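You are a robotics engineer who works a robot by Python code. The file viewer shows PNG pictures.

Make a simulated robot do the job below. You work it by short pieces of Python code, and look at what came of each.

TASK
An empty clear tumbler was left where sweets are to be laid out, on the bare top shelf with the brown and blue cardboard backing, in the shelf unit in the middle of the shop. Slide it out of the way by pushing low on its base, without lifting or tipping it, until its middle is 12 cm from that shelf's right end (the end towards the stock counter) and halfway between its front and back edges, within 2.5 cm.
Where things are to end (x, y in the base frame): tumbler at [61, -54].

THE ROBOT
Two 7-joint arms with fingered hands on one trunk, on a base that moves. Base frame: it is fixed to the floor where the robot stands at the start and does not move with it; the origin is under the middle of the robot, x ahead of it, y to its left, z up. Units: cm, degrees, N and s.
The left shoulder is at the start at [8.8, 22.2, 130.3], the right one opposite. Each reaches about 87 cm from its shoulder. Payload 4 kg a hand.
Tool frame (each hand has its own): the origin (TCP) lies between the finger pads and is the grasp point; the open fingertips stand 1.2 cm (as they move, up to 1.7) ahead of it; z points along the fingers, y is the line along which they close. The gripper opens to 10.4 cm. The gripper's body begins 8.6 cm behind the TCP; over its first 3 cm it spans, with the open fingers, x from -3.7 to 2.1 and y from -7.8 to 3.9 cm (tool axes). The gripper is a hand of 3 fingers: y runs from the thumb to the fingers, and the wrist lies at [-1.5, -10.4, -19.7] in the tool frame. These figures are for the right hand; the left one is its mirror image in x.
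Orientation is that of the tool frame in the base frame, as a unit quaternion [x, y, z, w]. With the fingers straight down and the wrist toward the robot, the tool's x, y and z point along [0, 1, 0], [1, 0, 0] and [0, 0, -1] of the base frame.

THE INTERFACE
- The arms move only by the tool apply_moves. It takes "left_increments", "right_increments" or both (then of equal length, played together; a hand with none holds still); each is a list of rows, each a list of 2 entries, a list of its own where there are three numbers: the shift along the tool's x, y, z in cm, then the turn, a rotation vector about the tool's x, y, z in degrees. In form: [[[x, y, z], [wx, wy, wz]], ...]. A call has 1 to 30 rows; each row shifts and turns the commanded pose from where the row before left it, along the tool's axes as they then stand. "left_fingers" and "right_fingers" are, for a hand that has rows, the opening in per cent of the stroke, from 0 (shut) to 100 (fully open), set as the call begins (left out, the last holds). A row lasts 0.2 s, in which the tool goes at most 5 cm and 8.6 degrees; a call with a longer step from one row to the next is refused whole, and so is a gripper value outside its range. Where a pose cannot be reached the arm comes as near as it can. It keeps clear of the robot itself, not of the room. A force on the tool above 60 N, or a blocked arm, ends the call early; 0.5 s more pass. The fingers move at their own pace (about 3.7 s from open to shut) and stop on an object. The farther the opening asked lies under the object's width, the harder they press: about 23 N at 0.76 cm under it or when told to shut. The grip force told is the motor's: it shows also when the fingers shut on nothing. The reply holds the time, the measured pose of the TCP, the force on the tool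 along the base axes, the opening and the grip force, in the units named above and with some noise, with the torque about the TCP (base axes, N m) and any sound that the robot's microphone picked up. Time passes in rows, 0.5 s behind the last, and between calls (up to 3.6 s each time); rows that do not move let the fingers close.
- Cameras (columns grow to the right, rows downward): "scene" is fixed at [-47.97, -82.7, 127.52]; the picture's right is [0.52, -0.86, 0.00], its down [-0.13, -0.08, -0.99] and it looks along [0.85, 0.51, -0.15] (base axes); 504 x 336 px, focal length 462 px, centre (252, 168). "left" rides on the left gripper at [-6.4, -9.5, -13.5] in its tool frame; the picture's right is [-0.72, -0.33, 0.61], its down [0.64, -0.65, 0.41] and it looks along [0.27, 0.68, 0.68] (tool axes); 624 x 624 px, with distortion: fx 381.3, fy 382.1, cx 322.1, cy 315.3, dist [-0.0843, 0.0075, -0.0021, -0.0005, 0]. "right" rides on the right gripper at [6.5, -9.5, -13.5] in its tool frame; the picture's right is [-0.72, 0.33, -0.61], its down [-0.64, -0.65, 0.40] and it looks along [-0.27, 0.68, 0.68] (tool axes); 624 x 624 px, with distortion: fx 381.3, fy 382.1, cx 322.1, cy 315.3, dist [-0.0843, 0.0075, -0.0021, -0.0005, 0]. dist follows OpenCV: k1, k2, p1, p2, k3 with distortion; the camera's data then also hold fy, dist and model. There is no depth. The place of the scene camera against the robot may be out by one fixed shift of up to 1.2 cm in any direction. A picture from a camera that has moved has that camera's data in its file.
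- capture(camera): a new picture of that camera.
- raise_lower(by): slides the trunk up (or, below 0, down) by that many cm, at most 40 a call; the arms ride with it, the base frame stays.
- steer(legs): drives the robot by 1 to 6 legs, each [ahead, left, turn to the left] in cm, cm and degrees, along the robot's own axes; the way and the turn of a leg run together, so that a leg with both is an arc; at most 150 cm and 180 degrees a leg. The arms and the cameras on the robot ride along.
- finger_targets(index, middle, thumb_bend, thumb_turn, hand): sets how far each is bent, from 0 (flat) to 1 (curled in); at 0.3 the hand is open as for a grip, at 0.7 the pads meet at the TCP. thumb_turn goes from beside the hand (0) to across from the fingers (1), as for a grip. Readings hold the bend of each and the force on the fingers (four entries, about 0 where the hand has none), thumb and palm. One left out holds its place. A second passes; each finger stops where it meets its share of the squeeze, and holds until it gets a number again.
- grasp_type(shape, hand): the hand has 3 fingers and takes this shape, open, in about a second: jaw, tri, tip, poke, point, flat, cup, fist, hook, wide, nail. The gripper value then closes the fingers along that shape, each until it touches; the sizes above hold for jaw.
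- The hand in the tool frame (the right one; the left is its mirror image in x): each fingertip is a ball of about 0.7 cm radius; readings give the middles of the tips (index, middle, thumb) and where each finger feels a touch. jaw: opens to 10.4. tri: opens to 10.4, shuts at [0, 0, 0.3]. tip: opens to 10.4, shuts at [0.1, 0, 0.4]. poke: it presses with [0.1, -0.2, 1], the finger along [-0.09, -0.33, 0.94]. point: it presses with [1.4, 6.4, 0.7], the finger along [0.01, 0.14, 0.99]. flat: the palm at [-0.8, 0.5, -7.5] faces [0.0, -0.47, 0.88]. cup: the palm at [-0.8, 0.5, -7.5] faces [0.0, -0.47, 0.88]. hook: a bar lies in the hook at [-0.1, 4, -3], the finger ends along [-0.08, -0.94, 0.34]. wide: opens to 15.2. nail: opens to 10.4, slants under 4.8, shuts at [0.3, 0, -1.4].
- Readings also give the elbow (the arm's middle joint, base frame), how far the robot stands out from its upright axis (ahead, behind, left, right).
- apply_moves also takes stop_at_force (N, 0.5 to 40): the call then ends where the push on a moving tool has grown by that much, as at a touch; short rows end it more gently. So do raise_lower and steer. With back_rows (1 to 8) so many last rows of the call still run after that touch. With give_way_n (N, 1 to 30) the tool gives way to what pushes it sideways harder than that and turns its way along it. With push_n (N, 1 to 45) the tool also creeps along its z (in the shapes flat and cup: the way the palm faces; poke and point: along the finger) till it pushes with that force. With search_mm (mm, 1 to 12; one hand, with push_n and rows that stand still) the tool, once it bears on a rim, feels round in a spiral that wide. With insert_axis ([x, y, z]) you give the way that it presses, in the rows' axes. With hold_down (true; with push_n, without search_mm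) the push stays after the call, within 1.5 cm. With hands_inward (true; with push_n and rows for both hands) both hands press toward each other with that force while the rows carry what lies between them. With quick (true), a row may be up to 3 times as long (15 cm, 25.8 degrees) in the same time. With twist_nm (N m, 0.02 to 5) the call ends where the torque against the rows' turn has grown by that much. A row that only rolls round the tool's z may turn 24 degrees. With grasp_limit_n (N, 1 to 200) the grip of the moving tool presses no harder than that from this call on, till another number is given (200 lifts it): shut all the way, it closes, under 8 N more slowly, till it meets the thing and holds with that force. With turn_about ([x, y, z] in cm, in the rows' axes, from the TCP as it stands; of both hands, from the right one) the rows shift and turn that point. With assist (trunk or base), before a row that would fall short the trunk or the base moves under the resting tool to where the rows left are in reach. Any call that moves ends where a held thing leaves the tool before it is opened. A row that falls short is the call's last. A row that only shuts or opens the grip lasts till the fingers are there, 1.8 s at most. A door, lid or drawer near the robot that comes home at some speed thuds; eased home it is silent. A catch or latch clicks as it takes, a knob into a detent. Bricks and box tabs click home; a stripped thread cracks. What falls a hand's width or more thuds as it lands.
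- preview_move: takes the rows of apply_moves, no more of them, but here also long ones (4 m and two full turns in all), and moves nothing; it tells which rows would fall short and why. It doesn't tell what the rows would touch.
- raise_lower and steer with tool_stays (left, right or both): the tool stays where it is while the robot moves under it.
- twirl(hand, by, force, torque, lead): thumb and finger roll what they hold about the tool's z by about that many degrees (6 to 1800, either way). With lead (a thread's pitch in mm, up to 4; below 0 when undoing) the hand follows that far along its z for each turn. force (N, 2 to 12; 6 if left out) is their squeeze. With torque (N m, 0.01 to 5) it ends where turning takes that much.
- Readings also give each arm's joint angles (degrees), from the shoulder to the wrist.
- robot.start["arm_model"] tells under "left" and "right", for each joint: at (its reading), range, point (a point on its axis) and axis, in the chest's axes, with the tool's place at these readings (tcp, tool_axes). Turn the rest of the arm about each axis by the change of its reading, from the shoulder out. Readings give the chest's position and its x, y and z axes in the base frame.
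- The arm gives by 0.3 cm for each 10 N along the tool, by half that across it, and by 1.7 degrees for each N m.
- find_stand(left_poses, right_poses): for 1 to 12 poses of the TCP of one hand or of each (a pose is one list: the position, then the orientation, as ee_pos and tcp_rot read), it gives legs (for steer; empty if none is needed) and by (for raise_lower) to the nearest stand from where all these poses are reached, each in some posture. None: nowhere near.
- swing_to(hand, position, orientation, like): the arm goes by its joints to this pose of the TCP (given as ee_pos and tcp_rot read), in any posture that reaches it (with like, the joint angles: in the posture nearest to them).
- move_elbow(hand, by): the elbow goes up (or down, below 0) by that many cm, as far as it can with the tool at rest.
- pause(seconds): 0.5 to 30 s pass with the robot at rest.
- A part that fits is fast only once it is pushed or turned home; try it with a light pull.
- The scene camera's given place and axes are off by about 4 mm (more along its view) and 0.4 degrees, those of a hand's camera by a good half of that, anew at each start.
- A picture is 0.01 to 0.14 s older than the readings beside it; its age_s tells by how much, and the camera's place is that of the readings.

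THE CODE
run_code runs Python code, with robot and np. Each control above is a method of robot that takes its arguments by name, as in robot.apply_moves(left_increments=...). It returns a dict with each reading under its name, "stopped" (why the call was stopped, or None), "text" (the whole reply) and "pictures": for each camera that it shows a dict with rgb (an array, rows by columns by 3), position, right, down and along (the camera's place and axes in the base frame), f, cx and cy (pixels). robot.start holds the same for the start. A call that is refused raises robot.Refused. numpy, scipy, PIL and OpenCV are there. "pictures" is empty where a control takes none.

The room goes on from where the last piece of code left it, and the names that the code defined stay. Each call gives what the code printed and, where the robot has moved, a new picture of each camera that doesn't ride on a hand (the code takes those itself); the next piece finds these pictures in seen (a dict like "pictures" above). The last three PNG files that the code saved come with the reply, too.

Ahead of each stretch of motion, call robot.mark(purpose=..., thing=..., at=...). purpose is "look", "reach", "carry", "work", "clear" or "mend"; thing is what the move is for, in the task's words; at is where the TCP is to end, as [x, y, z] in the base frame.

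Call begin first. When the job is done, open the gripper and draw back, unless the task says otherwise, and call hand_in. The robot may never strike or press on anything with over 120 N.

Request:
begin()

```text
The code runs in /workdir/runs/start0.
clock: 0.0
left_ee_pos: [58.56, -3.2, 111.72]
left_tcp_rot: [0.707, 0.707, 0.0, -0.001]
left_ft_force: [0.7, -0.4, 0.7]
left_moment: [0.01, -0.03, -0.01]
left_width: 10.39
left_finger_force: 0.1
left_shape: jaw
left_bend: [0.3, 0.3, 0.3, 0.97]
left_finger forces: [0.1, 0.0, 0.1, 0.0, 0.0, 0.0]
left_fingertips: [[-0.6, 5.83, 0.32], [1.1, 5.99, 0.37], [-0.04, -5.92, 0.18]]
left_joint angles: [58.3, 15.6, -37.8, 99.8, 22.7, -106.7, 56.4]
left_elbow: [37.26, 24.0, 115.69]
right_ee_pos: [40.82, -46.61, 112.39]
right_tcp_rot: [0.707, 0.707, 0.0, 0.001]
right_ft_force: [-0.4, -0.6, 0.2]
right_moment: [-0.02, -0.04, 0.0]
right_width: 10.35
right_finger_force: 0.2
right_shape: jaw
right_bend: [0.3, 0.3, 0.3, 0.97]
right_finger forces: [0.1, 0.1, 0.1, 0.0, 0.0, 0.1]
right_fingertips: [[0.62, 5.81, 0.32], [-1.11, 5.9, 0.38], [-0.01, -5.86, 0.11]]
right_joint angles: [3.4, 146.7, -42.4, 126.1, 14.3, 7.7, 114.8]
right_elbow: [8.28, -41.56, 154.98]
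trunk travel left (down, up): [-70.9, 23.1]
robot x, y, heading: [-0.02, -0.18, 0.1]
stands out: [66.2, 30.5, 30.4, 53.2]
chest position: [0.3, -0.3, 129.17]
chest axes: [[1.0, 0.0, -0.0022], [0.0, 1.0, 0.0017], [0.0022, -0.0017, 1.0]]
at 0 s; pictures: scene
```

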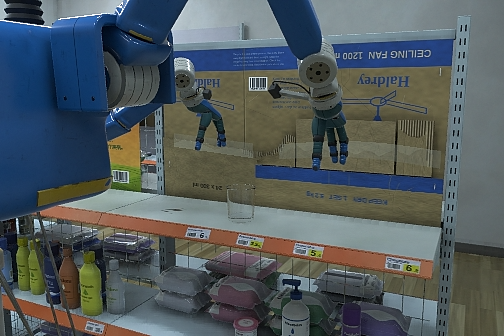

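```python
from PIL import Image
import cv2
print(robot.start.keys())
print(robot.start['arm_model'])
P={}
for c in ['scene','left','right']:
    r=robot.capture(camera=c)
    p=r['pictures'][c]; P[c]=p
    print(c,{k:v for k,v in p.items() if k!='rgb'})
    im=Image.fromarray(p['rgb'])
    if c=='scene': im=im.resize((1512,1008),Image.LANCZOS)
    else: im=im.resize((1248,1248),Image.LANCZOS)
    im.save(c+'0.png')
```

```text
dict_keys(['stopped', 'text', 'clock', 'left_ee_pos', 'left_tcp_rot', 'left_ft_force', 'left_moment', 'left_width', 'left_finger_force', 'left_shape', 'left_bend', 'left_finger forces', 'left_fingertips', 'left_joint angles', 'left_elbow', 'right_ee_pos', 'right_tcp_rot', 'right_ft_force', 'right_moment', 'right_width', 'right_finger_force', 'right_shape', 'right_bend', 'right_finger forces', 'right_fingertips', 'right_joint angles', 'right_elbow', 'trunk travel left (down, up)', 'robot x, y, heading', 'stands out', 'chest position', 'chest axes', 'pictures', 'arm_model'])
{'left': {'at': [58.26, 15.62, -37.82, 99.8, 22.72, -106.65, 56.37], 'range': [[-66.0, 170.0], [-23.0, 147.0], [-147.0, 147.0], [2.0, 144.0], [-164.0, 164.0], [-115.0, 115.0], [-172.0, 172.0]], 'point': [[6.72, 15.72, 0.08], [8.48, 22.43, 1.0], [16.65, 23.66, -3.88], [36.92, 24.18, -13.87], [42.19, 16.0, -9.49], [47.62, -1.32, 2.5], [50.95, -1.33, -1.88]], 'axis': [[0.0006, -0.9558, -0.2939], [0.5244, -0.25, 0.814], [-0.8512, -0.1284, 0.5089], [-0.3395, -0.6048, -0.7204], [-0.2495, 0.7963, -0.551], [-0.6634, -0.5551, -0.5018], [-0.6044, 0.002, 0.7967]], 'slides': [False, False, False, False, False, False, False], 'tcp': [58.13, -2.88, -17.19], 'tool_axes': [[0.0, 1.0, -0.0024], [1.0, 0.0, 0.0032], [0.0032, -0.0024, -1.0]]}, 'right': {'at': [3.41, 146.72, -42.43, 126.11, 14.34, 7.65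, 114.76], 'range': [[-66.0, 170.0], [-23.0, 147.0], [-147.0, 147.0], [2.0, 144.0], [-164.0, 164.0], [-115.0, 115.0], [-172.0, 172.0]], 'point': [[6.72, -15.28, 0.13], [6.84, -22.28, 0.14], [6.46, -27.54, 8.17], [7.88, -41.46, 25.91], [15.74, -45.02, 19.63], [29.76, -47.69, 3.21], [33.09, -47.7, -1.17]], 'axis': [[-0.0006, -0.9548, 0.2971], [-0.9981, -0.0177, -0.059], [-0.0397, -0.5476, 0.8358], [0.6387, 0.6294, 0.4427], [0.6443, -0.1228, -0.7549], [0.723, 0.4197, 0.5488], [0.6053, -0.0019, -0.796]], 'slides': [False, False, False, False, False, False, False], 'tcp': [40.29, -46.23, -16.47], 'tool_axes': [[0.0004, 1.0, -0.0021], [1.0, -0.0004, 0.0044], [0.0044, -0.0021, -1.0]]}}
scene {'position': array([-47.97, -82.7 , 127.52]), 'right': array([ 0.5163, -0.8564,  0.    ]), 'down': array([-0.1317, -0.0794, -0.9881]), 'along': array([ 0.8462,  0.5102, -0.1537]), 'f': 461.6, 'cx': 252.0, 'cy': 168.0, 'age_s': 0.054}
left {'position': array([ 49.18,  -9.84, 125.24]), 'right': array([-0.3272, -0.7195, -0.6126]), 'down': array([-0.6544,  0.6402, -0.4024]), 'along': array([ 0.6817,  0.2692, -0.6803]), 'f': 381.3, 'cx': 322.1, 'cy': 315.3, 'fy': 382.1, 'dist': array([-0.0843,  0.0075, -0.0021, -0.0005,  0.    ]), 'model': 'radial', 'age_s': 0.034}
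right {'position': array([ 31.4 , -40.03, 126.06]), 'right': array([ 0.3268, -0.7195,  0.6128]), 'down': array([-0.6529, -0.6407, -0.404 ]), 'along': array([ 0.6833, -0.2681, -0.6792]), 'f': 381.3, 'cx': 322.1, 'cy': 315.3, 'fy': 382.1, 'dist': array([-0.0843,  0.0075, -0.0021, -0.0005,  0.    ]), 'model': 'radial', 'age_s': 0.025}
at 0 s; pictures: scene0.png, left0.png, right0.png
```

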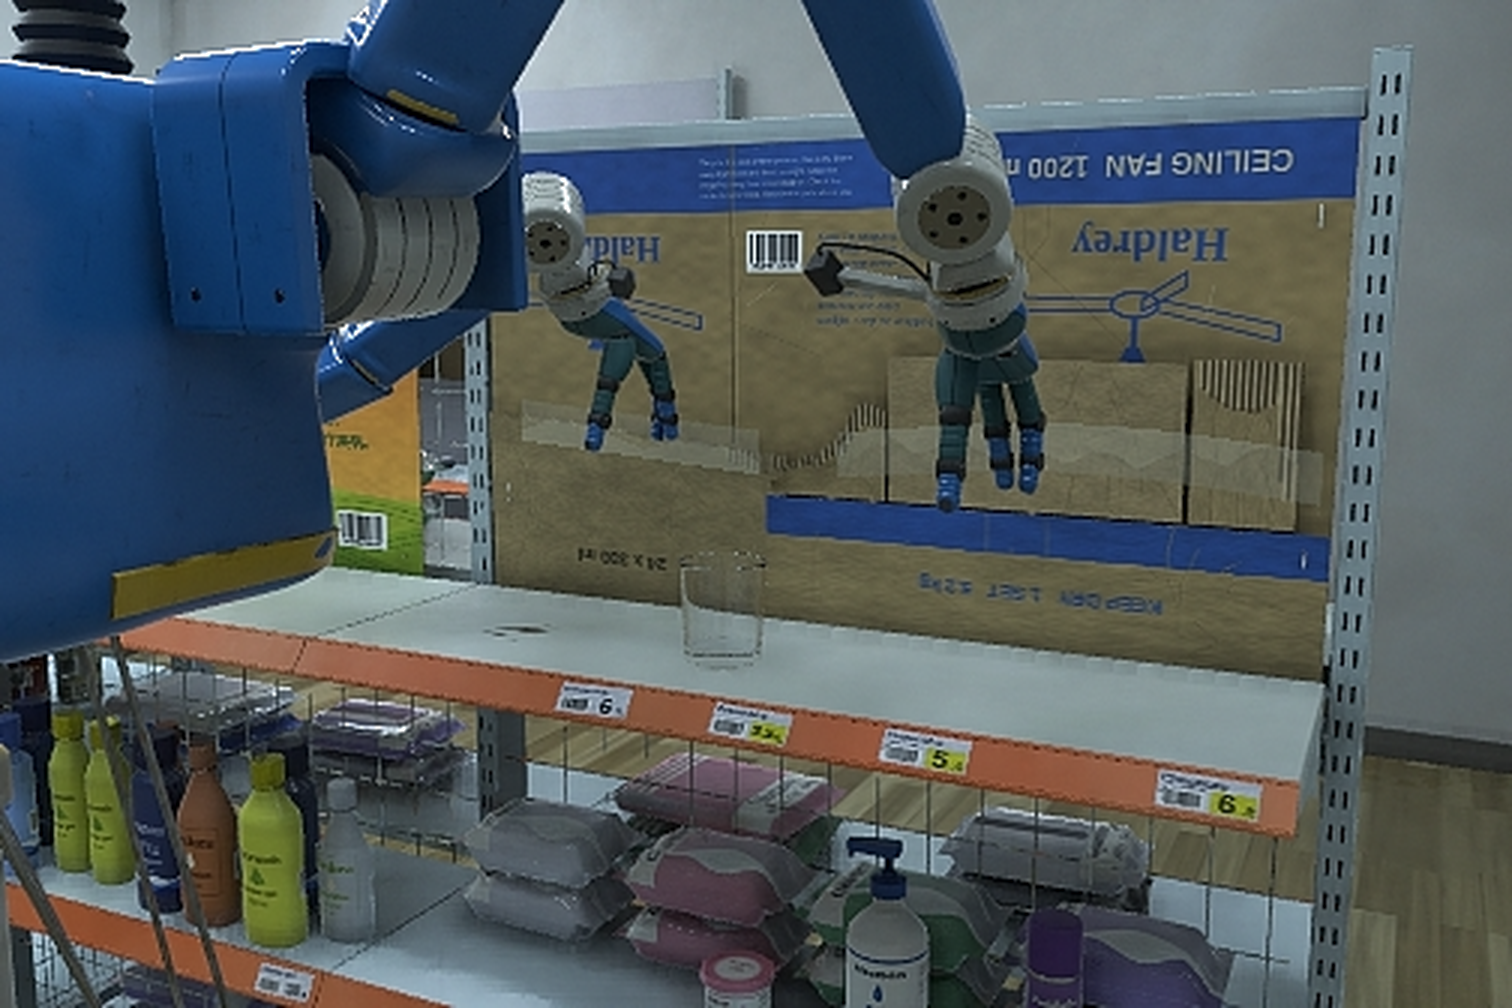

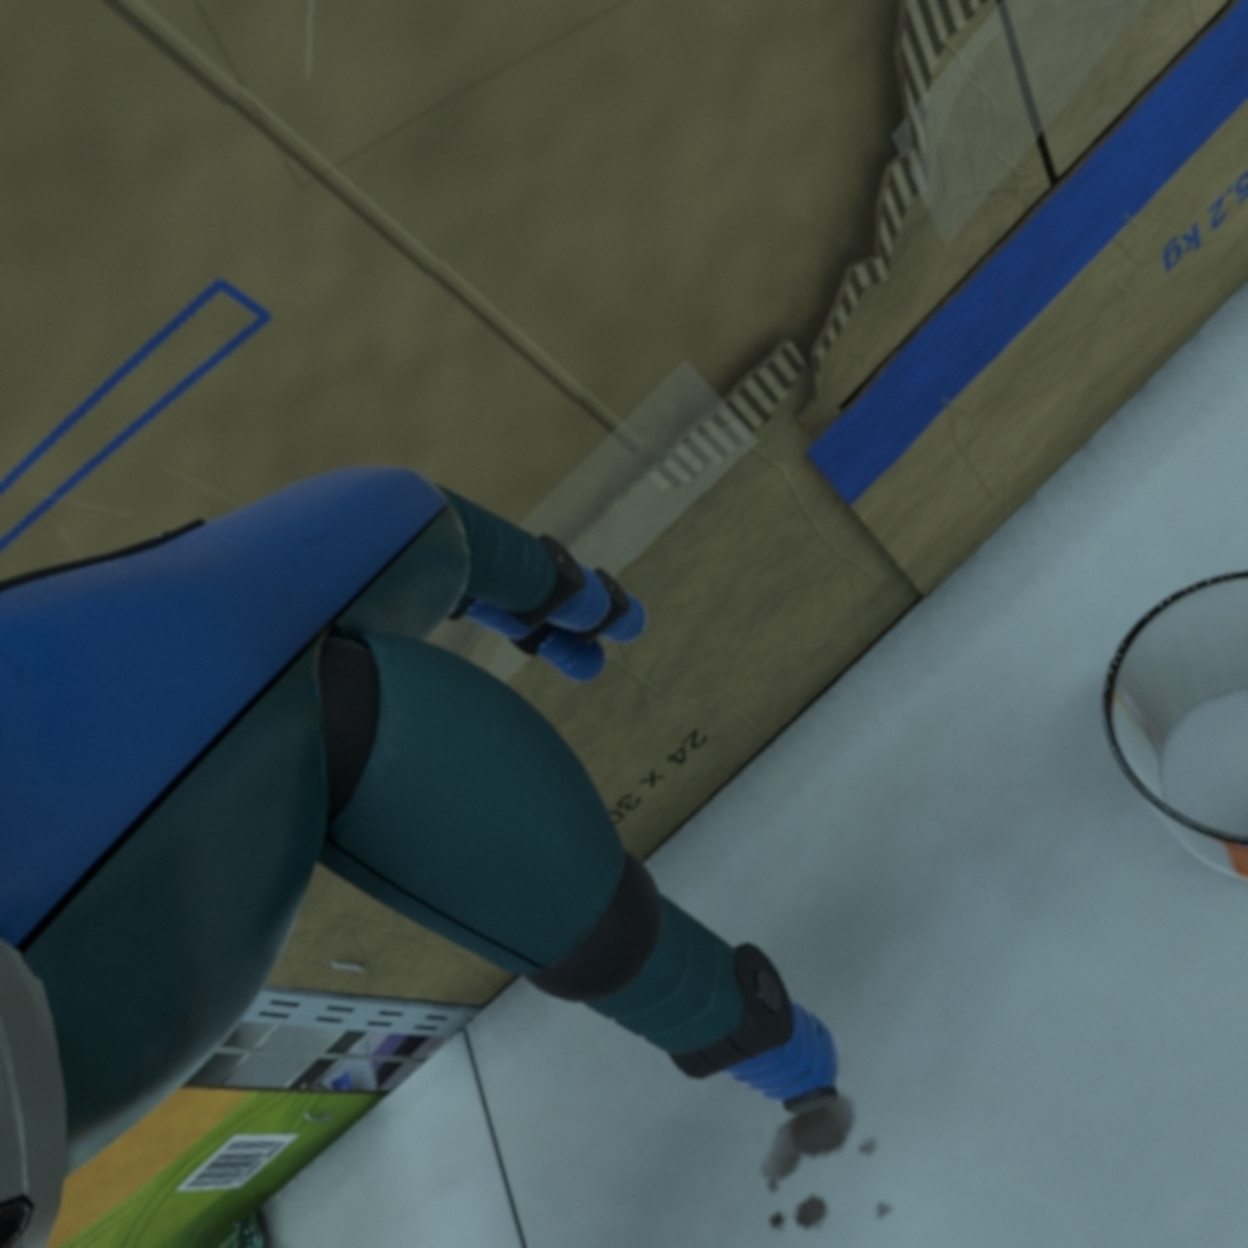

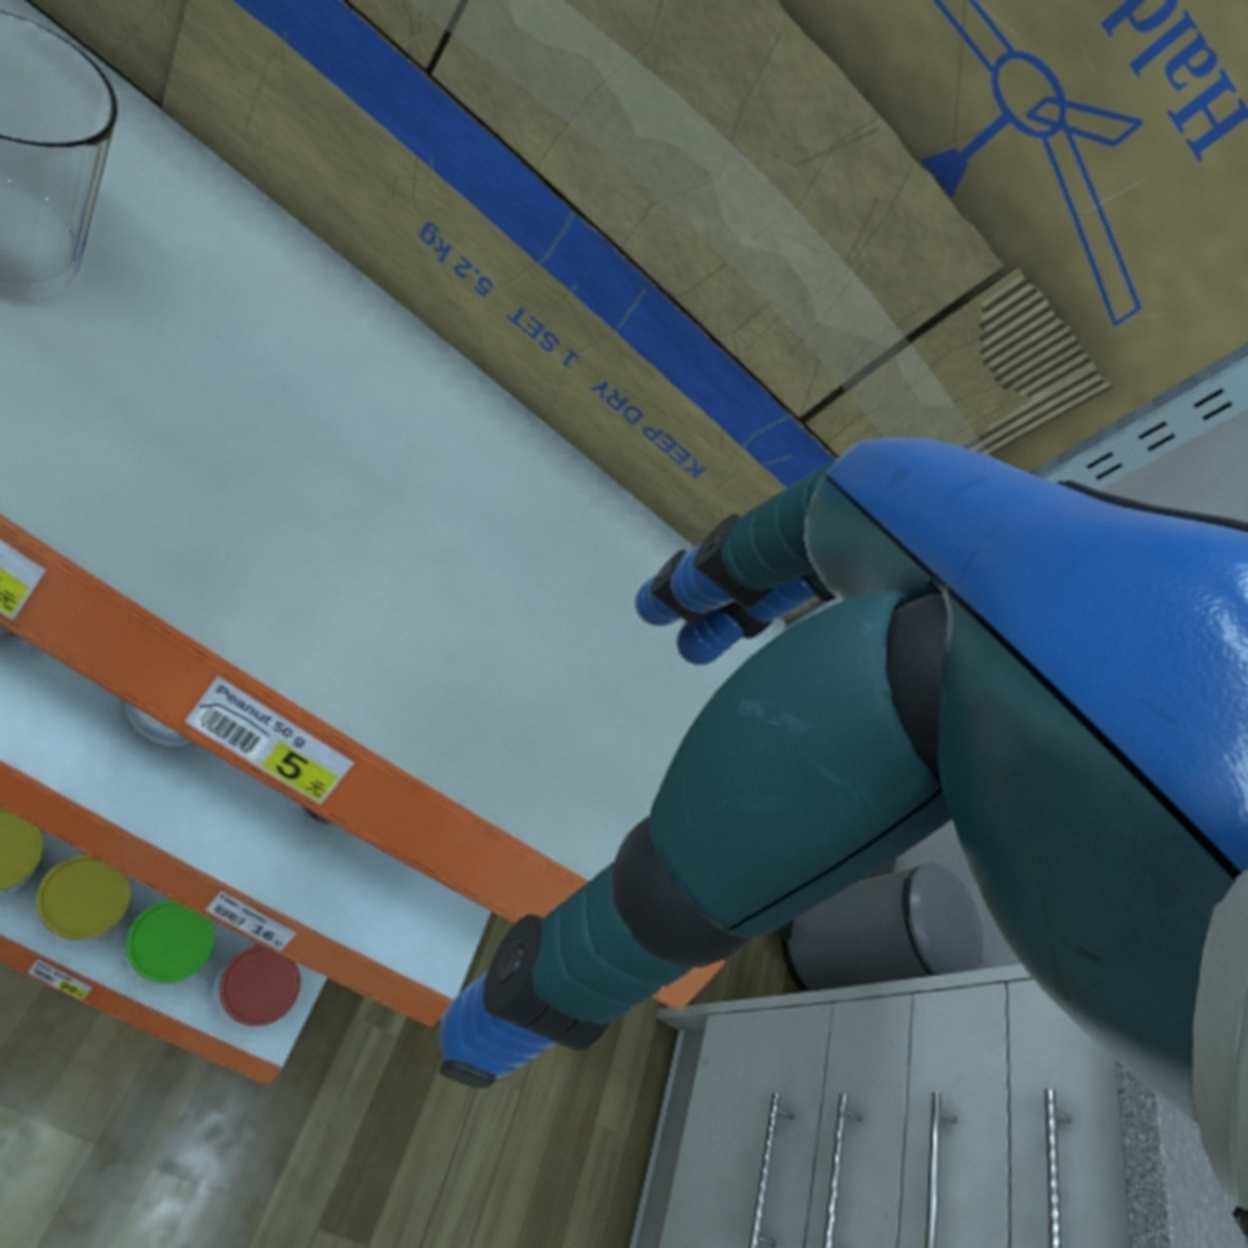

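```python
from scipy.spatial.transform import Rotation as R
from scipy.optimize import least_squares
def ray(p,u,v):
    if 'dist' in p:
        K=np.array([[p['f'],0,p['cx']],[0,p['fy'],p['cy']],[0,0,1]])
        x,y=cv2.undistortPointsIter(np.array([[[u,v]]],float),K,np.array(p['dist']),None,None,(3,50,1e-9))[0,0]
    else: x,y=(u-p['cx'])/p['f'],(v-p['cy'])/p['f']
    d=np.array(p['along'])+x*np.array(p['right'])+y*np.array(p['down'])
    return np.array(p['position']),d/np.linalg.norm(d)
def proj(p,X):
    X=np.atleast_2d(X)-p['position']
    z=X@p['along'];x=X@p['right']/z;y=X@p['down']/z
    if 'dist' in p:
        k1,k2,p1,p2,k3=p['dist'];r2=x*x+y*y;s=1+k1*r2+k2*r2*r2
        x,y=x*s+2*p1*x*y+p2*(r2+2*x*x),y*s+p1*(r2+2*y*y)+2*p2*x*y
    return np.c_[p['cx']+p['f']*x,p['cy']+p.get('fy',p['f'])*y]
def tri(rs):
    A=sum(np.eye(3)-np.outer(d,d) for o,d in rs);b=sum((np.eye(3)-np.outer(d,d))@o for o,d in rs)
    X=np.linalg.solve(A,b);return X.round(2),[round(np.linalg.norm(np.cross(X-o,d)),2) for o,d in rs]
def onz(r,z):
    o,d=r;return (o+d*(z-o[2])/d[2]).round(2)
S=lambda u,v:ray(P['scene'],(u+.5)/3-.5,(v+.5)/3-.5)
L=lambda u,v:ray(P['left'],(u+.5)/2-.5,(v+.5)/2-.5)
Rr=lambda u,v:ray(P['right'],(u+.5)/2-.5,(v+.5)/2-.5)
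print('blue',tri([S(767,531),L(849,503)]))
print('seam',tri([L(922,597),Rr(161,105)]))
print('slit',tri([L(1055,184),Rr(430,72),S(886,503)]))
print('stain',tri([L(820,1125),S(530,629)]))
for a,b in zip([(219,678),(353,762),(320,803),(186,721)],[(884,730),(971,741),(967,777),(880,764)]): print('label',tri([Rr(*a),S(*b)]))
def crop(p,box,s,name):
    Image.fromarray(p['rgb']).crop(box).resize(((box[2]-box[0])*s,(box[3]-box[1])*s),Image.BICUBIC).save(name)
crop(P['scene'],(200,165,280,245),12,'a.png')
crop(P['left'],(524,270,624,450),6,'b.png')
crop(P['right'],(0,0,100,170),6,'c.png')
```

```text
blue (array([ 70.39, -11.51, 102.86]), [np.float64(1.0), np.float64(1.0)])
seam (array([ 70.91, -10.74,  92.59]), [np.float64(0.01), np.float64(0.01)])
slit (array([ 72.24, -23.92, 105.98]), [np.float64(0.79), np.float64(0.54), np.float64(1.3)])
stain (array([53.68,  4.72, 94.7 ]), [np.float64(0.15), np.float64(0.15)])
label (array([ 45.56, -37.27,  93.69]), [np.float64(0.48), np.float64(0.48)])
label (array([ 46.35, -43.95,  93.58]), [np.float64(0.7), np.float64(0.7)])
label (array([ 44.94, -44.17,  91.23]), [np.float64(0.78), np.float64(0.78)])
label (array([ 44.22, -37.44,  91.37]), [np.float64(0.63), np.float64(0.63)])
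at 0 s; pictures: a.png, b.png, c.png
```

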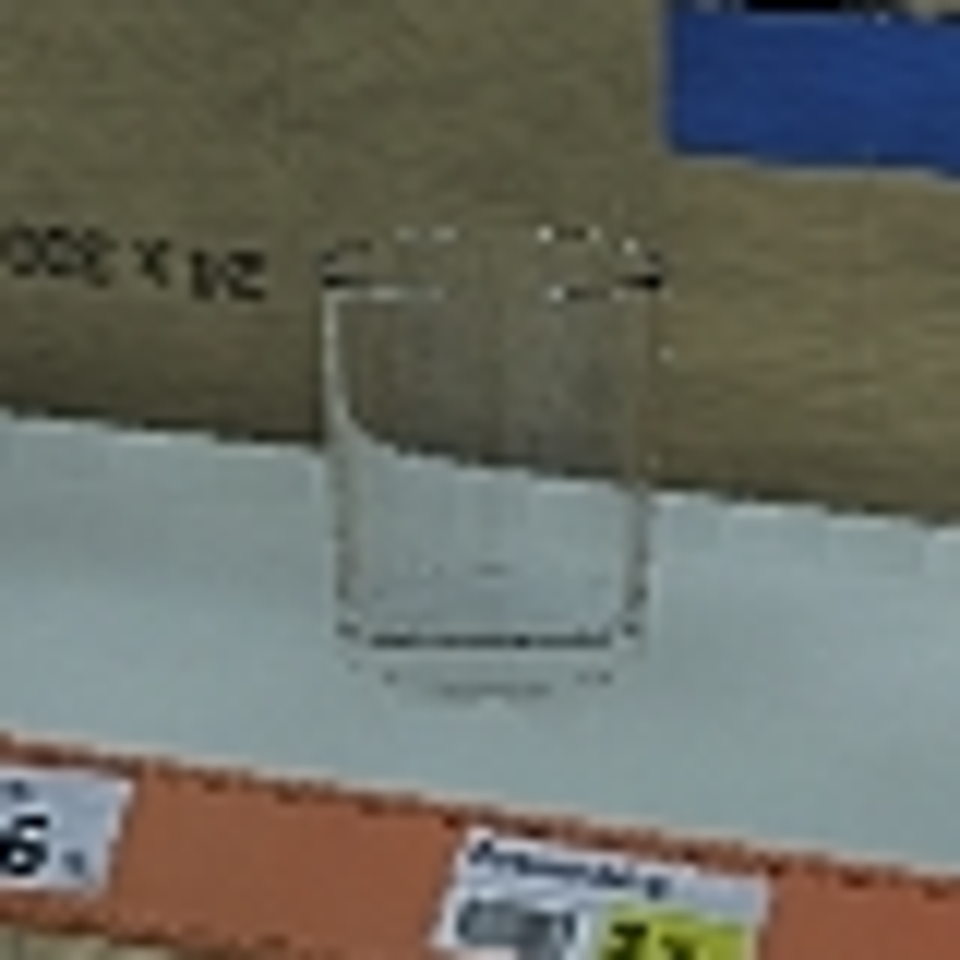

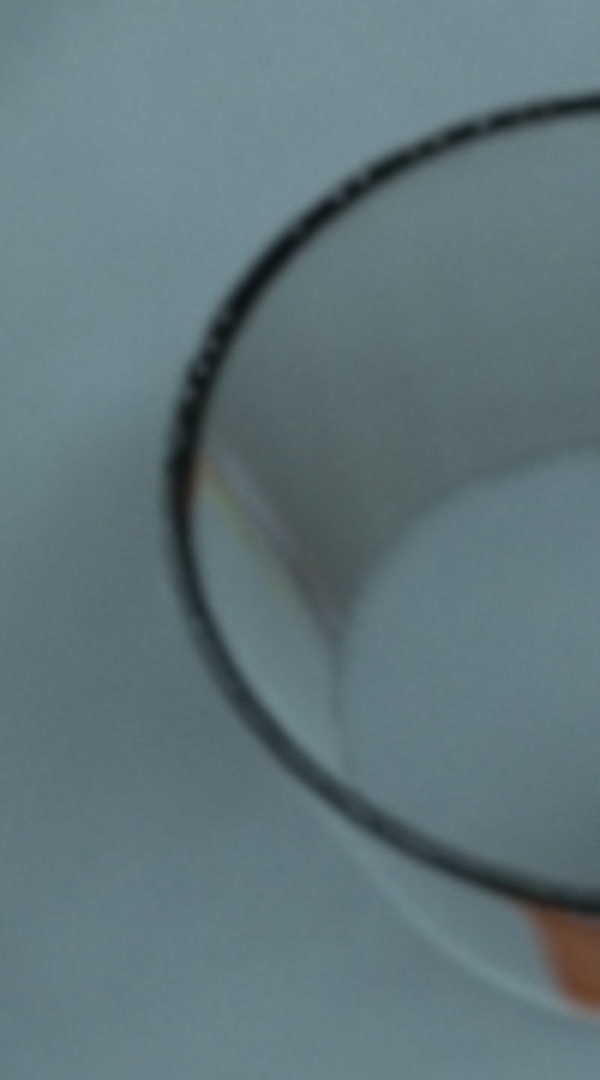

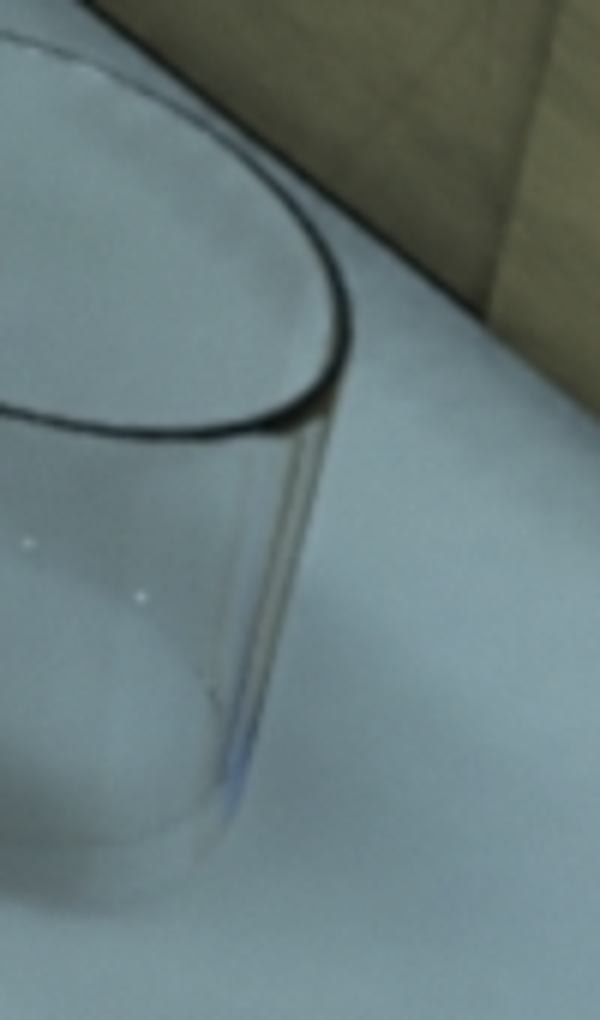

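```python
def cp(box,s,pts): return [((u+.5)/s-.5+box[0],(v+.5)/s-.5+box[1]) for u,v in pts]
rimL=cp((524,270),6,[(590,100),(480,125),(360,185),(270,265),(205,360),(180,470),(190,580),(235,695),(300,775),(400,843),(500,885),(590,903)])
rimR=cp((0,0),6,[(5,35),(100,68),(200,122),(280,190),(330,270),(343,330),(325,385),(270,423),(170,435),(80,425),(5,410)])
def res(x):
    out=[]
    for c,pts in (('left',rimL),('right',rimR)):
        for u,v in pts:
            o,d=ray(P[c],u,v);X=o+d*(x[2]-o[2])/d[2]
            out.append(np.hypot(*(X[:2]-x[:2]))-x[3])
    return out
f=least_squares(res,[55,-15,102,3.7]);print(f.x,np.round(f.fun,2))
rim=f.x
print('scene rim centre pred',proj(P['scene'],rim[:3]),'seen',cp((200,165),12,[(492,268)]))
st=robot.start
def tipsW(r,h):
    return R.from_quat(r[h+'_tcp_rot']).apply(np.array(r[h+'_fingertips']))+np.array(r[h+'_ee_pos'])
def overlay(p,pts,s,name,box=None,rad=2):
    im=cv2.resize(p['rgb'],None,fx=s,fy=s,interpolation=cv2.INTER_CUBIC).copy()
    for u,v in proj(p,pts):
        if abs(u)<3000 and abs(v)<3000: cv2.circle(im,(int(round((u+.5)*s-.5)),int(round((v+.5)*s-.5))),rad,(255,0,0),-1)
    if box: im=im[box[1]*s:box[3]*s,box[0]*s:box[2]*s]
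    Image.fromarray(im).save(name)
def circ(x,y,z,r,n=36):
    t=np.linspace(0,2*np.pi,n,endpoint=False);return np.c_[x+r*np.cos(t),y+r*np.sin(t),z+0*t]
pts=np.r_[tipsW(st,'left'),tipsW(st,'right'),circ(*rim),circ(rim[0],rim[1],93,3.3)]
overlay(P['scene'],pts,7,'a.png',(180,120,370,240))
overlay(P['left'],pts,3,'b.png',(250,250,624,624))
overlay(P['right'],pts,2,'c.png',(0,0,624,624))
for z in (92.5,93,93.5,94):
    print(z,'back L',onz(L(1246,285),z),onz(L(650,860),z),onz(L(480,1008),z),'back R',onz(Rr(161,105),z),onz(Rr(690,545),z))
    print('  front R',onz(Rr(2,516),z),onz(Rr(585,880),z),'S corners',onz(S(1324,684),z),onz(S(1300,782),z),onz(S(305,638),z),onz(S(495,586),z))
```

```text
[ 55.56108127 -15.33668721 101.51814633   3.84727322] [-0.03 -0.02 -0.04 -0.05 -0.01 -0.03 -0.02  0.04  0.07  0.03  0.   -0.05
 -0.03  0.01  0.05  0.03 -0.04  0.    0.07  0.1   0.01 -0.06 -0.05]
scene rim centre pred [[236.47506011 192.58263933]] seen [(240.54166666666666, 186.875)]
92.5 back L [ 72.66 -31.14  92.5 ] [68.73  8.75 92.5 ] [67.64 23.12 92.5 ] back R [ 71.02 -10.66  92.5 ] [ 75.03 -53.44  92.5 ]
  front R [ 45.59 -26.19  92.5 ] [ 48.64 -56.5   92.5 ] S corners [ 81.52 -64.12  92.5 ] [ 53.93 -66.9   92.5 ] [45.71 27.47 92.5 ] [74.7  27.84 92.5 ]
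93 back L [ 72.3  -30.81  93.  ] [68.43  8.46 93.  ] [67.36 22.62 93.  ] back R [ 70.43 -11.1   93.  ] [ 74.38 -53.24  93.  ]
  front R [ 45.38 -26.4   93.  ] [ 48.39 -56.25  93.  ] S corners [ 79.67 -64.39  93.  ] [ 52.47 -67.13  93.  ] [44.37 25.9  93.  ] [72.94 26.26 93.  ]
93.5 back L [ 71.95 -30.49  93.5 ] [68.13  8.18 93.5 ] [67.08 22.12 93.5 ] back R [ 69.84 -11.53  93.5 ] [ 73.73 -53.04  93.5 ]
  front R [ 45.17 -26.6   93.5 ] [ 48.13 -56.    93.5 ] S corners [ 77.82 -64.65  93.5 ] [ 51.02 -67.35  93.5 ] [43.04 24.33 93.5 ] [71.19 24.68 93.5 ]
94 back L [ 71.59 -30.16  94.  ] [67.83  7.89 94.  ] [66.79 21.61 94.  ] back R [ 69.25 -11.97  94.  ] [ 73.08 -52.84  94.  ]
  front R [ 44.96 -26.81  94.  ] [ 47.87 -55.76  94.  ] S corners [ 75.97 -64.92  94.  ] [ 49.56 -67.58  94.  ] [41.7  22.76 94.  ] [69.44 23.11 94.  ]
at 0 s; pictures: a.png, b.png, c.png
```

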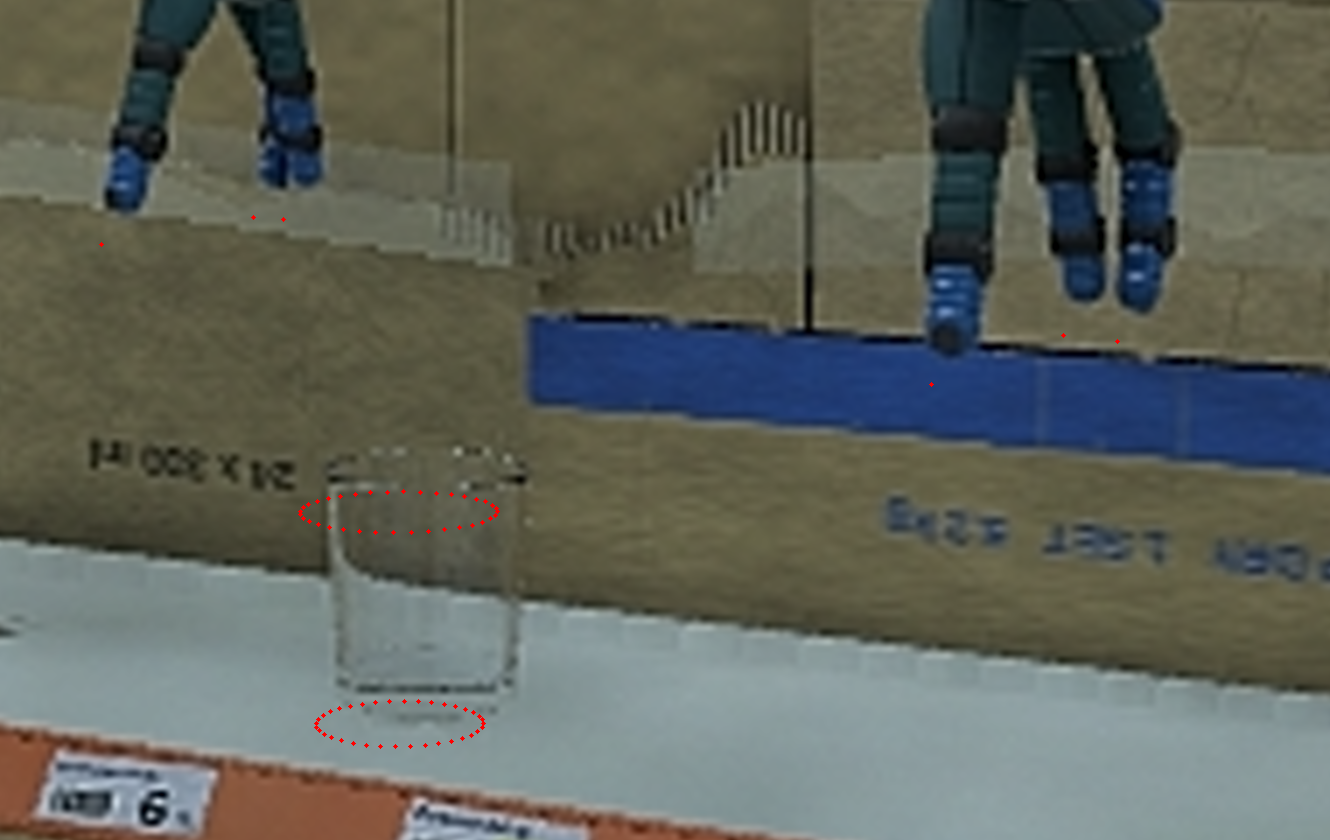

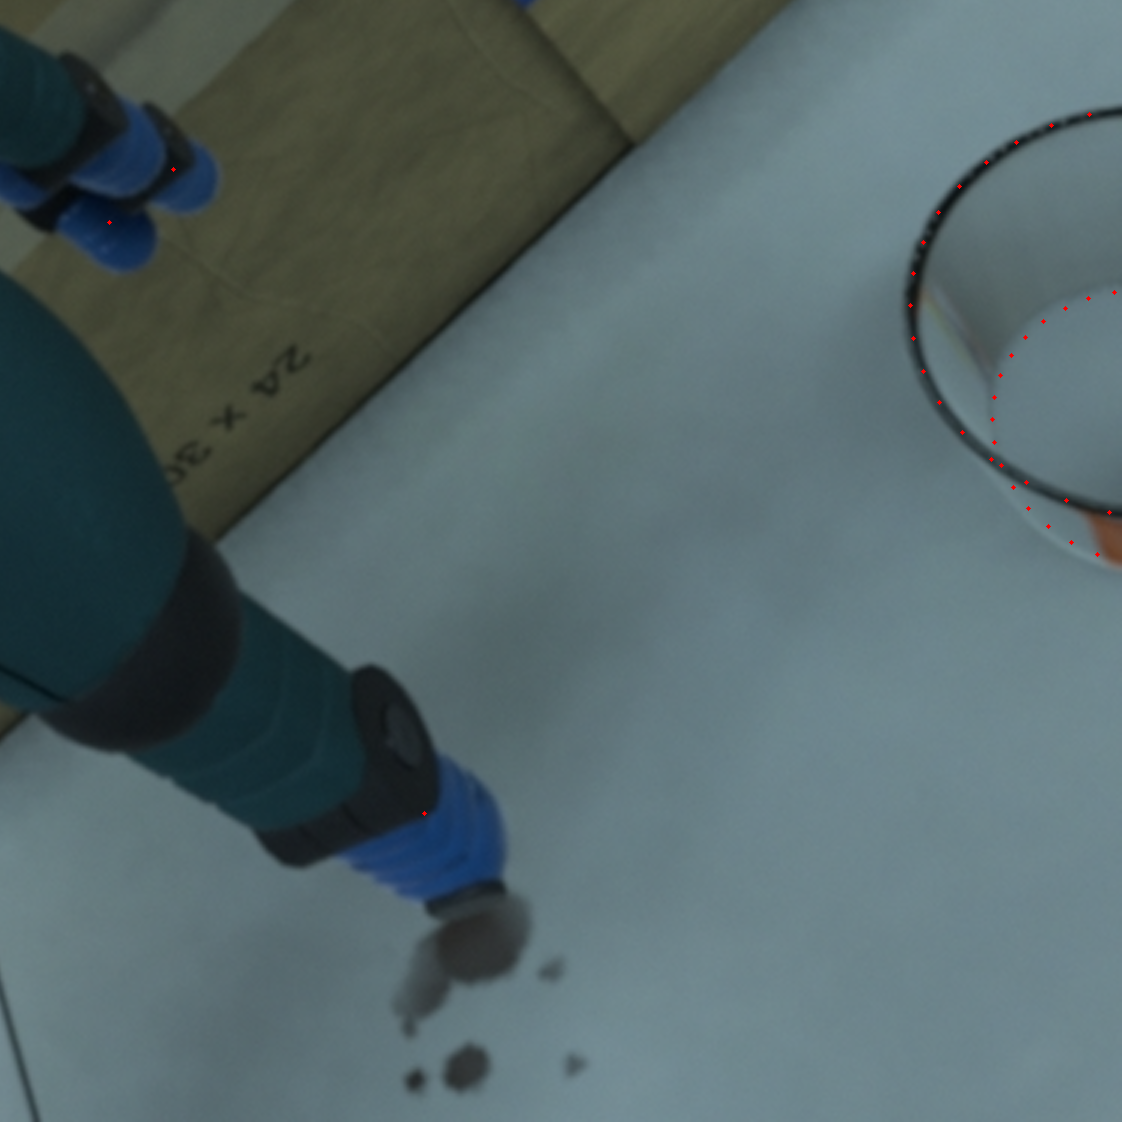

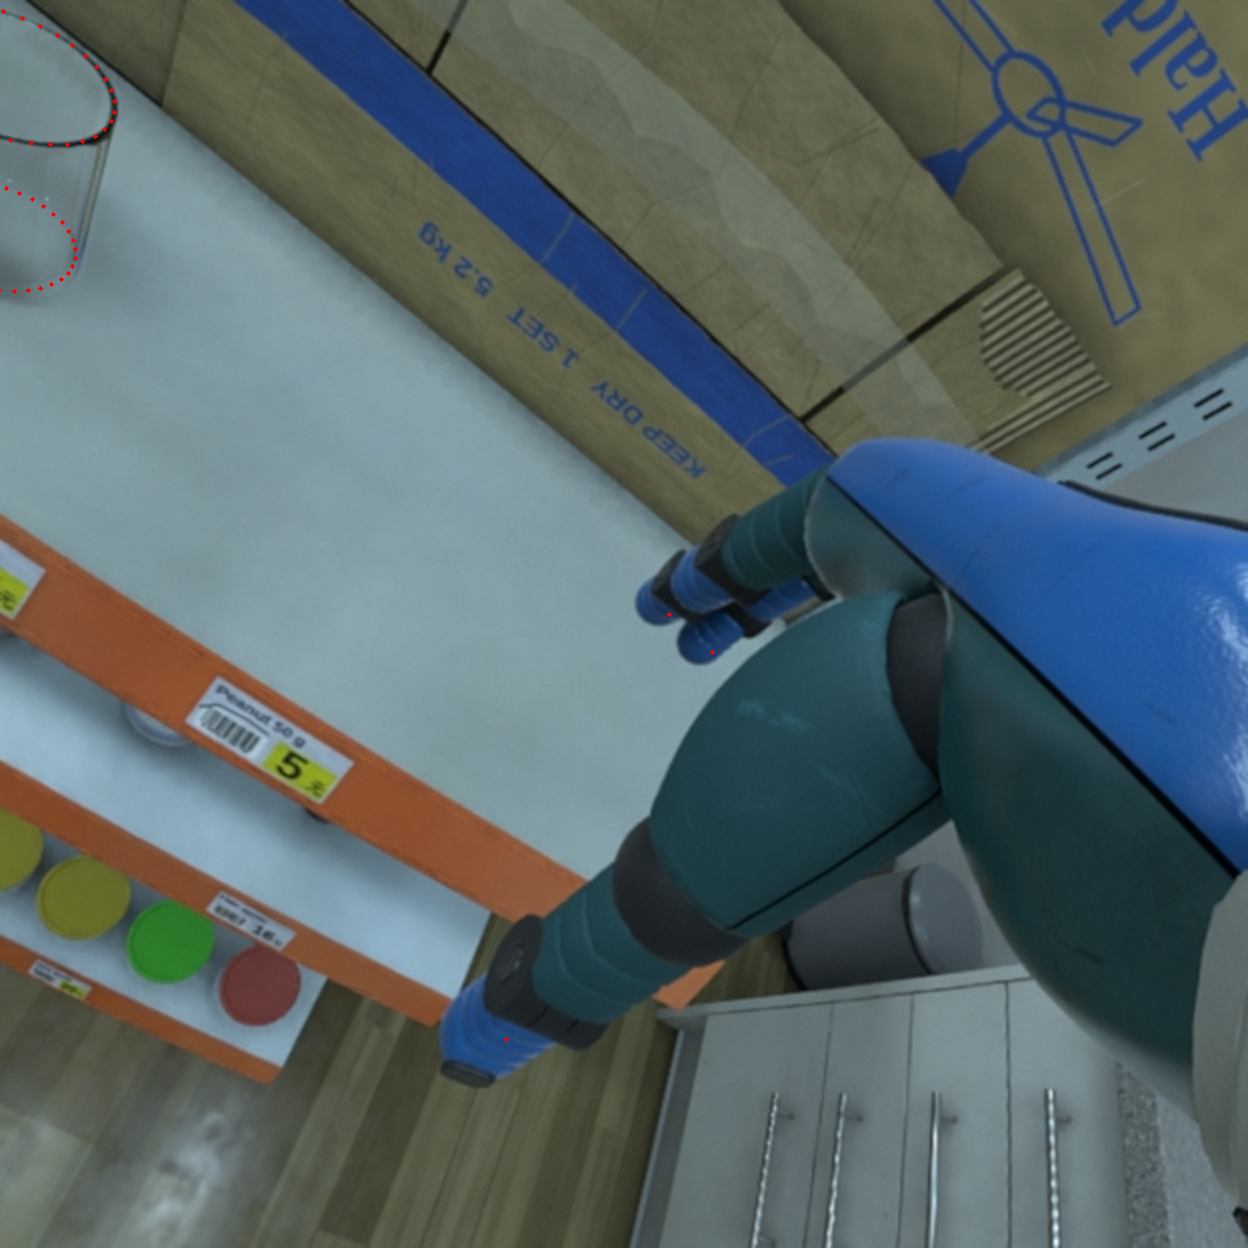

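```python
def adj(p,x):
    q=dict(p);Rm=R.from_rotvec(np.radians(x[3:6]))
    q['position']=p['position']+x[:3]
    for k in('right','down','along'): q[k]=Rm.apply(p[k])
    return q
tl,tr=tipsW(st,'left'),tipsW(st,'right')
obs=cp((180,120),7,[(306,170),(276,170),(124,194),(1083,280),(1139,289),(952,330)])+cp((200,165),12,[(492,266)])
X3=np.r_[tl,tr,[rim[:3]]]
sl=tri([L(1055,184),Rr(430,72)]);print('slit',sl)
X3=np.r_[X3,[sl[0]]];obs+=cp((180,120),7,[(809,331)])
f=least_squares(lambda x:np.r_[(proj(adj(P['scene'],x),X3)-np.array(obs)).ravel()/0.7,x[:3]/0.8,x[3:]/0.4],np.zeros(6))
sx=f.x;print(sx.round(2),f.fun.round(1))
Sc=adj(P['scene'],sx);S2=lambda u,v:ray(Sc,(u+.5)/3-.5,(v+.5)/3-.5)
print('stain',tri([L(820,1125),S2(530,629)]),'blue',tri([S2(767,531),L(849,503)]))
for a,b in zip([(219,678),(353,762)],[(884,730),(971,741)]): print('label',tri([Rr(*a),S2(*b)]))
for z in (92,92.5,93):
    c=[onz(S2(1324,684),z),onz(S2(1300,782),z),onz(S2(305,638),z),onz(S2(495,586),z)]
    u=(c[2]+c[3]-c[0]-c[1]);u/=np.linalg.norm(u)
    print(z,c,'goal',((c[0]+c[1])/2+12*u).round(1))
print('cabinet foot',onz(Rr(630,1240),0),onz(Rr(680,1030),0),'low shelf corner',onz(Rr(278,1068),15))
G0=rim[:2].copy();G1=np.array([61.,-54.])
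d=np.r_[(G1-G0)/np.linalg.norm(G1-G0),0];up=np.array([0,0,1.])
def ori(d,th):
    th=np.radians(th);z=d*np.sin(th)-up*np.cos(th);x=-d*np.cos(th)-up*np.sin(th)
    return R.from_matrix(np.c_[x,np.cross(z,x),z])
for th in (35,45):
    q=ori(d,th).as_quat()
    poses=[list(np.r_[G0,94.8]-d*7)+list(q),list(np.r_[(G0+G1)/2,94.8]-d*4)+list(q),list(np.r_[G1,94.8]-d*3)+list(q)]
    print(th,robot.find_stand(left_poses=[[float(v) for v in p] for p in poses])['text'])
    print(' right',robot.find_stand(right_poses=[[float(v) for v in p] for p in poses])['text'])
```

```text
slit (array([ 72.25, -23.56, 105.32]), [np.float64(0.09), np.float64(0.09)])
[-0.05 -0.21 -0.85 -0.19  0.4   0.49] [ 0.2  0.7  0.2  0.4  0.2  0.6  0.7  0.6  0.2 -0.   0.2 -0.2 -1.  -1.2
 -1.1 -0.8 -0.1 -0.3 -1.1 -0.5  1.   1.2]
stain (array([53.89,  6.04, 92.41]), [np.float64(0.09), np.float64(0.09)]) blue (array([ 70.96, -10.9 , 101.22]), [np.float64(0.05), np.float64(0.05)])
label (array([ 46.19, -36.67,  91.68]), [np.float64(0.01), np.float64(0.01)])
label (array([ 46.82, -43.62,  91.81]), [np.float64(0.12), np.float64(0.12)])
92 [array([ 76.35, -64.06,  92.  ]), array([ 50.34, -66.88,  92.  ]), array([40.95, 23.72, 92.  ]), array([68.18, 23.71, 92.  ])] goal [ 62.2 -53.5  92. ]
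92.5 [array([ 74.56, -64.34,  92.5 ]), array([ 48.92, -67.11,  92.5 ]), array([39.67, 22.18, 92.5 ]), array([66.5 , 22.18, 92.5 ])] goal [ 60.6 -53.8  92.5]
93 [array([ 72.76, -64.61,  93.  ]), array([ 47.5 , -67.34,  93.  ]), array([38.39, 20.65, 93.  ]), array([64.82, 20.64, 93.  ])] goal [ 59. -54.  93.]
cabinet foot [  46.25 -137.24    0.  ] [  82.09 -134.01    0.  ] low shelf corner [ 42.5  -66.19  15.  ]
35 legs: [[0.0, -37.5, 0.0]]
by: 0.0
 right legs: []
by: 0.0
45 legs: [[0.0, -30.0, 0.0]]
by: -10.0
 right legs: []
by: 0.0
at 0 s; pictures: scene
```

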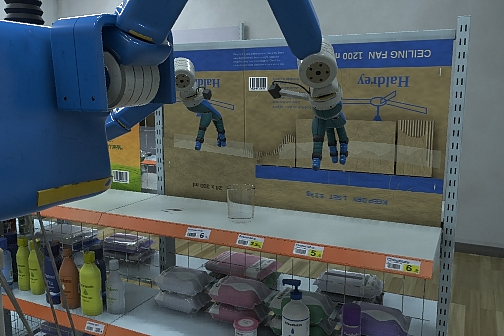

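```python
ZS=92.4
def rows_from(poses):
    out=[]
    for (p0,r0),(p1,r1) in zip(poses[:-1],poses[1:]):
        out.append([r0.inv().apply(np.array(p1)-np.array(p0)).tolist(),np.degrees((r0.inv()*r1).as_rotvec()).tolist()])
    return out
def pose(r,h): return np.array(r[h+'_ee_pos']),R.from_quat(r[h+'_tcp_rot'])
Q=ori(d,35)
A=np.r_[G0,94.7]-d*7;B=np.r_[G1,94.7]-d*4
line=[(A+(B-A)*t,Q) for t in np.linspace(0,1,11)]
print(robot.preview_move(left_increments=rows_from([pose(st,'left')]+line))['text'])
pl=pose(st,'left');park=(np.array([48,25,114.]),pl[1])
rr=rows_from([pose(st,'right'),(A+[0,0,14],Q)]+line)
print(robot.preview_move(right_increments=rr,left_increments=rows_from([pl]+[park]*len(rr)))['text'])
AM=st['arm_model']
def fk(h,q):
    m=AM[h];Rt=np.eye(3);t=np.zeros(3);pts=[]
    for i in range(7):
        p=np.array(m['point'][i]);pts.append(Rt@p+t)
        Ri=R.from_rotvec(np.array(m['axis'][i])*np.radians(q[i]-m['at'][i])).as_matrix()
        t=t+Rt@(p-Ri@p);Rt=Rt@Ri
    return Rt@np.array(m['tcp'])+t,Rt@np.array(m['tool_axes']).T,np.array(pts)
def ik(h,p,Rq,q0,chest):
    rg=np.array(AM[h]['range'])
    def f(q):
        a,b,_=fk(h,q)
        return np.r_[a+chest-p,30*R.from_matrix(b@Rq.as_matrix().T).as_rotvec(),0.004*(q-q0),0.001*(q-rg.mean(1))]
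    s=least_squares(f,np.clip(q0,rg[:,0]+.1,rg[:,1]-.1),bounds=(rg[:,0],rg[:,1]))
    return s.x,np.linalg.norm(s.fun[:6]),fk(h,s.x)[2]+chest
ch=np.array(st['chest position'])
for h,off in (('right',[0,0,0]),('left',[3,-34,0])):
    q=np.array(st[h+'_joint angles'])
    for p,r in line[::2]:
        q,e,pts=ik(h,p,r,q,ch+off);print(h,p.round(),q.round(),round(e,2),'elbow',pts[3].round(),'wrist',pts[5].round())
```

```text
left hand would fall short: row 8, 9, 10, 11 (row 8: the arm would meet the robot's body; short by 3.9 cm and 0.0 degrees; no clear posture reaches the last pose from here; it does with the base 14.1 cm ahead and -14.1 to the left; with assist the robot looks for a place from which the rows are in reach)
left fingertips at the last pose, as now bent (base frame): [[66.2, -49.8, 95.0], [66.1, -48.5, 94.0], [54.6, -50.9, 94.8]]
right hand would fall short: row 1, 2, 3, 4, 5, 6, 7, 8, 9, 10, 11, 12 (row 1: joint 2, 7 at its end (1 is at the shoulder); short by 37.6 cm and 34.0 degrees; another posture of the arm reaches the last pose; with assist the robot looks for a place from which the rows are in reach)
left fingertips at the last pose, as now bent (base frame): [[53.7, 24.5, 113.8], [53.8, 26.2, 113.7], [42.0, 25.1, 113.9]]
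right fingertips at the last pose, as now bent (base frame): [[66.0, -48.7, 94.3], [66.3, -50.2, 95.2], [54.4, -50.8, 94.7]]
right [55. -8. 95.] [-66. 147.  53. 130.  42. -54.  83.] 19.99 elbow [ 26. -42. 144.] wrist [ 37. -19. 124.]
right [ 56. -17.  95.] [-66. 147.  48. 126.  38. -53.  83.] 15.48 elbow [ 26. -42. 144.] wrist [ 38. -22. 122.]
right [ 57. -25.  95.] [-66. 147.  41. 121.  35. -49.  83.] 11.67 elbow [ 26. -42. 144.] wrist [ 40. -26. 120.]
right [ 58. -33.  95.] [-66. 147.  34. 115.  31. -44.  84.] 8.78 elbow [ 26. -43. 144.] wrist [ 42. -30. 119.]
right [ 59. -42.  95.] [-66. 147.  27. 107.  26. -36.  87.] 7.07 elbow [ 26. -43. 144.] wrist [ 44. -36. 118.]
right [ 60. -50.  95.] [-66. 147.  19.  99.  20. -26.  93.] 6.82 elbow [ 26. -43. 143.] wrist [ 45. -43. 117.]
left [55. -8. 95.] [ -2.  25.   8. 113.  49. -68.  22.] 0.01 elbow [ 12.   2. 100.] wrist [ 42.   3. 110.]
left [ 56. -17.  95.] [  1.  19.  -1. 116.  36. -68.  31.] 0.0 elbow [14. -1. 99.] wrist [ 44.  -6. 110.]
left [ 57. -25.  95.] [  5.  11. -10. 114.  23. -69.  38.] 0.0 elbow [16. -6. 98.] wrist [ 45. -14. 110.]
left [ 58. -33.  95.] [ 10.   3. -18. 109.  12. -68.  43.] 0.0 elbow [ 18. -11.  98.] wrist [ 46. -22. 110.]
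left [ 59. -42.  95.] [ 15.  -5. -23. 100.   2. -66.  49.] 0.0 elbow [ 21. -16.  99.] wrist [ 47. -31. 110.]
left [ 60. -50.  95.] [ 21. -14. -26.  87.  -6. -62.  55.] 0.0 elbow [ 23. -21. 101.] wrist [ 48. -39. 110.]
at 0 s; pictures: scene
```

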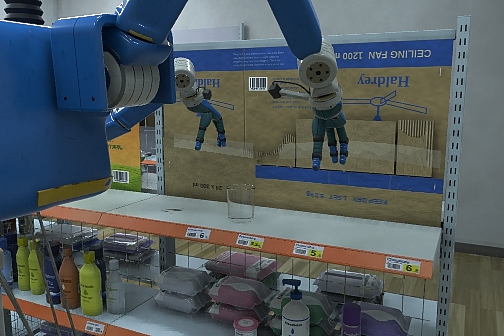

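```python
off=np.array([2.,-28,0])
seq=[pl]+[(pl[0]-off*t,pl[1]) for t in (.33,.66,1)]+[(p-off,r) for p,r in line]
print(robot.preview_move(left_increments=rows_from(seq))['text'])
q=np.array(st['left_joint angles'])
for p,r in seq:
    q,e,pts=ik('left',p,r,q,ch);print((p+off).round(),q.round(),round(e,2),'elbow',(pts[3]+off).round(),'wrist',(pts[5]+off).round())
```

```text
every row is in reach
left fingertips at the last pose, as now bent (base frame): [[64.2, -21.8, 95.0], [64.1, -20.5, 94.0], [52.6, -22.9, 94.7]]
[ 61. -31. 112.] [  58.   15.  -37.   99.   22. -107.   56.] 0.0 elbow [ 39.  -4. 115.] wrist [ 50. -30. 131.]
[ 60. -22. 112.] [  50.   26.  -31.  110.   26. -107.   50.] 0.0 elbow [ 37.   3. 113.] wrist [ 49. -20. 131.]
[ 59. -13. 112.] [  42.   36.  -21.  116.   32. -105.   43.] 0.0 elbow [ 33.   9. 112.] wrist [ 49. -11. 131.]
[ 59.  -3. 112.] [  33.   45.  -10.  118.   40. -100.   34.] 0.0 elbow [ 28.  15. 112.] wrist [ 48.  -2. 131.]
[55. -8. 95.] [  1.  28.  -3. 115.  42. -63.  35.] 0.0 elbow [ 12.   9. 101.] wrist [ 42.   3. 110.]
[ 55. -13.  95.] [  3.  25.  -8. 115.  35. -64.  39.] 0.0 elbow [ 14.   7. 100.] wrist [ 43.  -2. 110.]
[ 56. -17.  95.] [  5.  21. -12. 115.  29. -65.  43.] 0.0 elbow [15.  5. 99.] wrist [ 44.  -6. 110.]
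[ 56. -21.  95.] [  8.  17. -17. 113.  23. -66.  46.] 0.0 elbow [17.  2. 99.] wrist [ 44. -10. 110.]
[ 57. -25.  95.] [ 11.  12. -20. 111.  17. -66.  49.] 0.0 elbow [18. -0. 99.] wrist [ 45. -14. 110.]
[ 58. -29.  95.] [ 13.   8. -24. 107.  12. -66.  52.] 0.0 elbow [19. -3. 99.] wrist [ 45. -18. 110.]
[ 58. -33.  95.] [ 16.   3. -26. 103.   7. -66.  54.] 0.0 elbow [21. -6. 99.] wrist [ 46. -22. 110.]
[ 59. -38.  95.] [ 19.  -2. -28.  98.   2. -65.  57.] 0.0 elbow [ 22.  -9. 100.] wrist [ 47. -27. 110.]
[ 59. -42.  95.] [ 22.  -7. -30.  91.  -2. -64.  59.] 0.0 elbow [ 23. -12. 101.] wrist [ 47. -31. 110.]
[ 60. -46.  95.] [ 26. -12. -30.  84.  -6. -61.  62.] 0.0 elbow [ 24. -15. 102.] wrist [ 48. -35. 110.]
[ 60. -50.  95.] [ 30. -16. -30.  75.  -9. -59.  65.] 0.0 elbow [ 25. -18. 104.] wrist [ 48. -39. 110.]
at 0 s; pictures: scene
```

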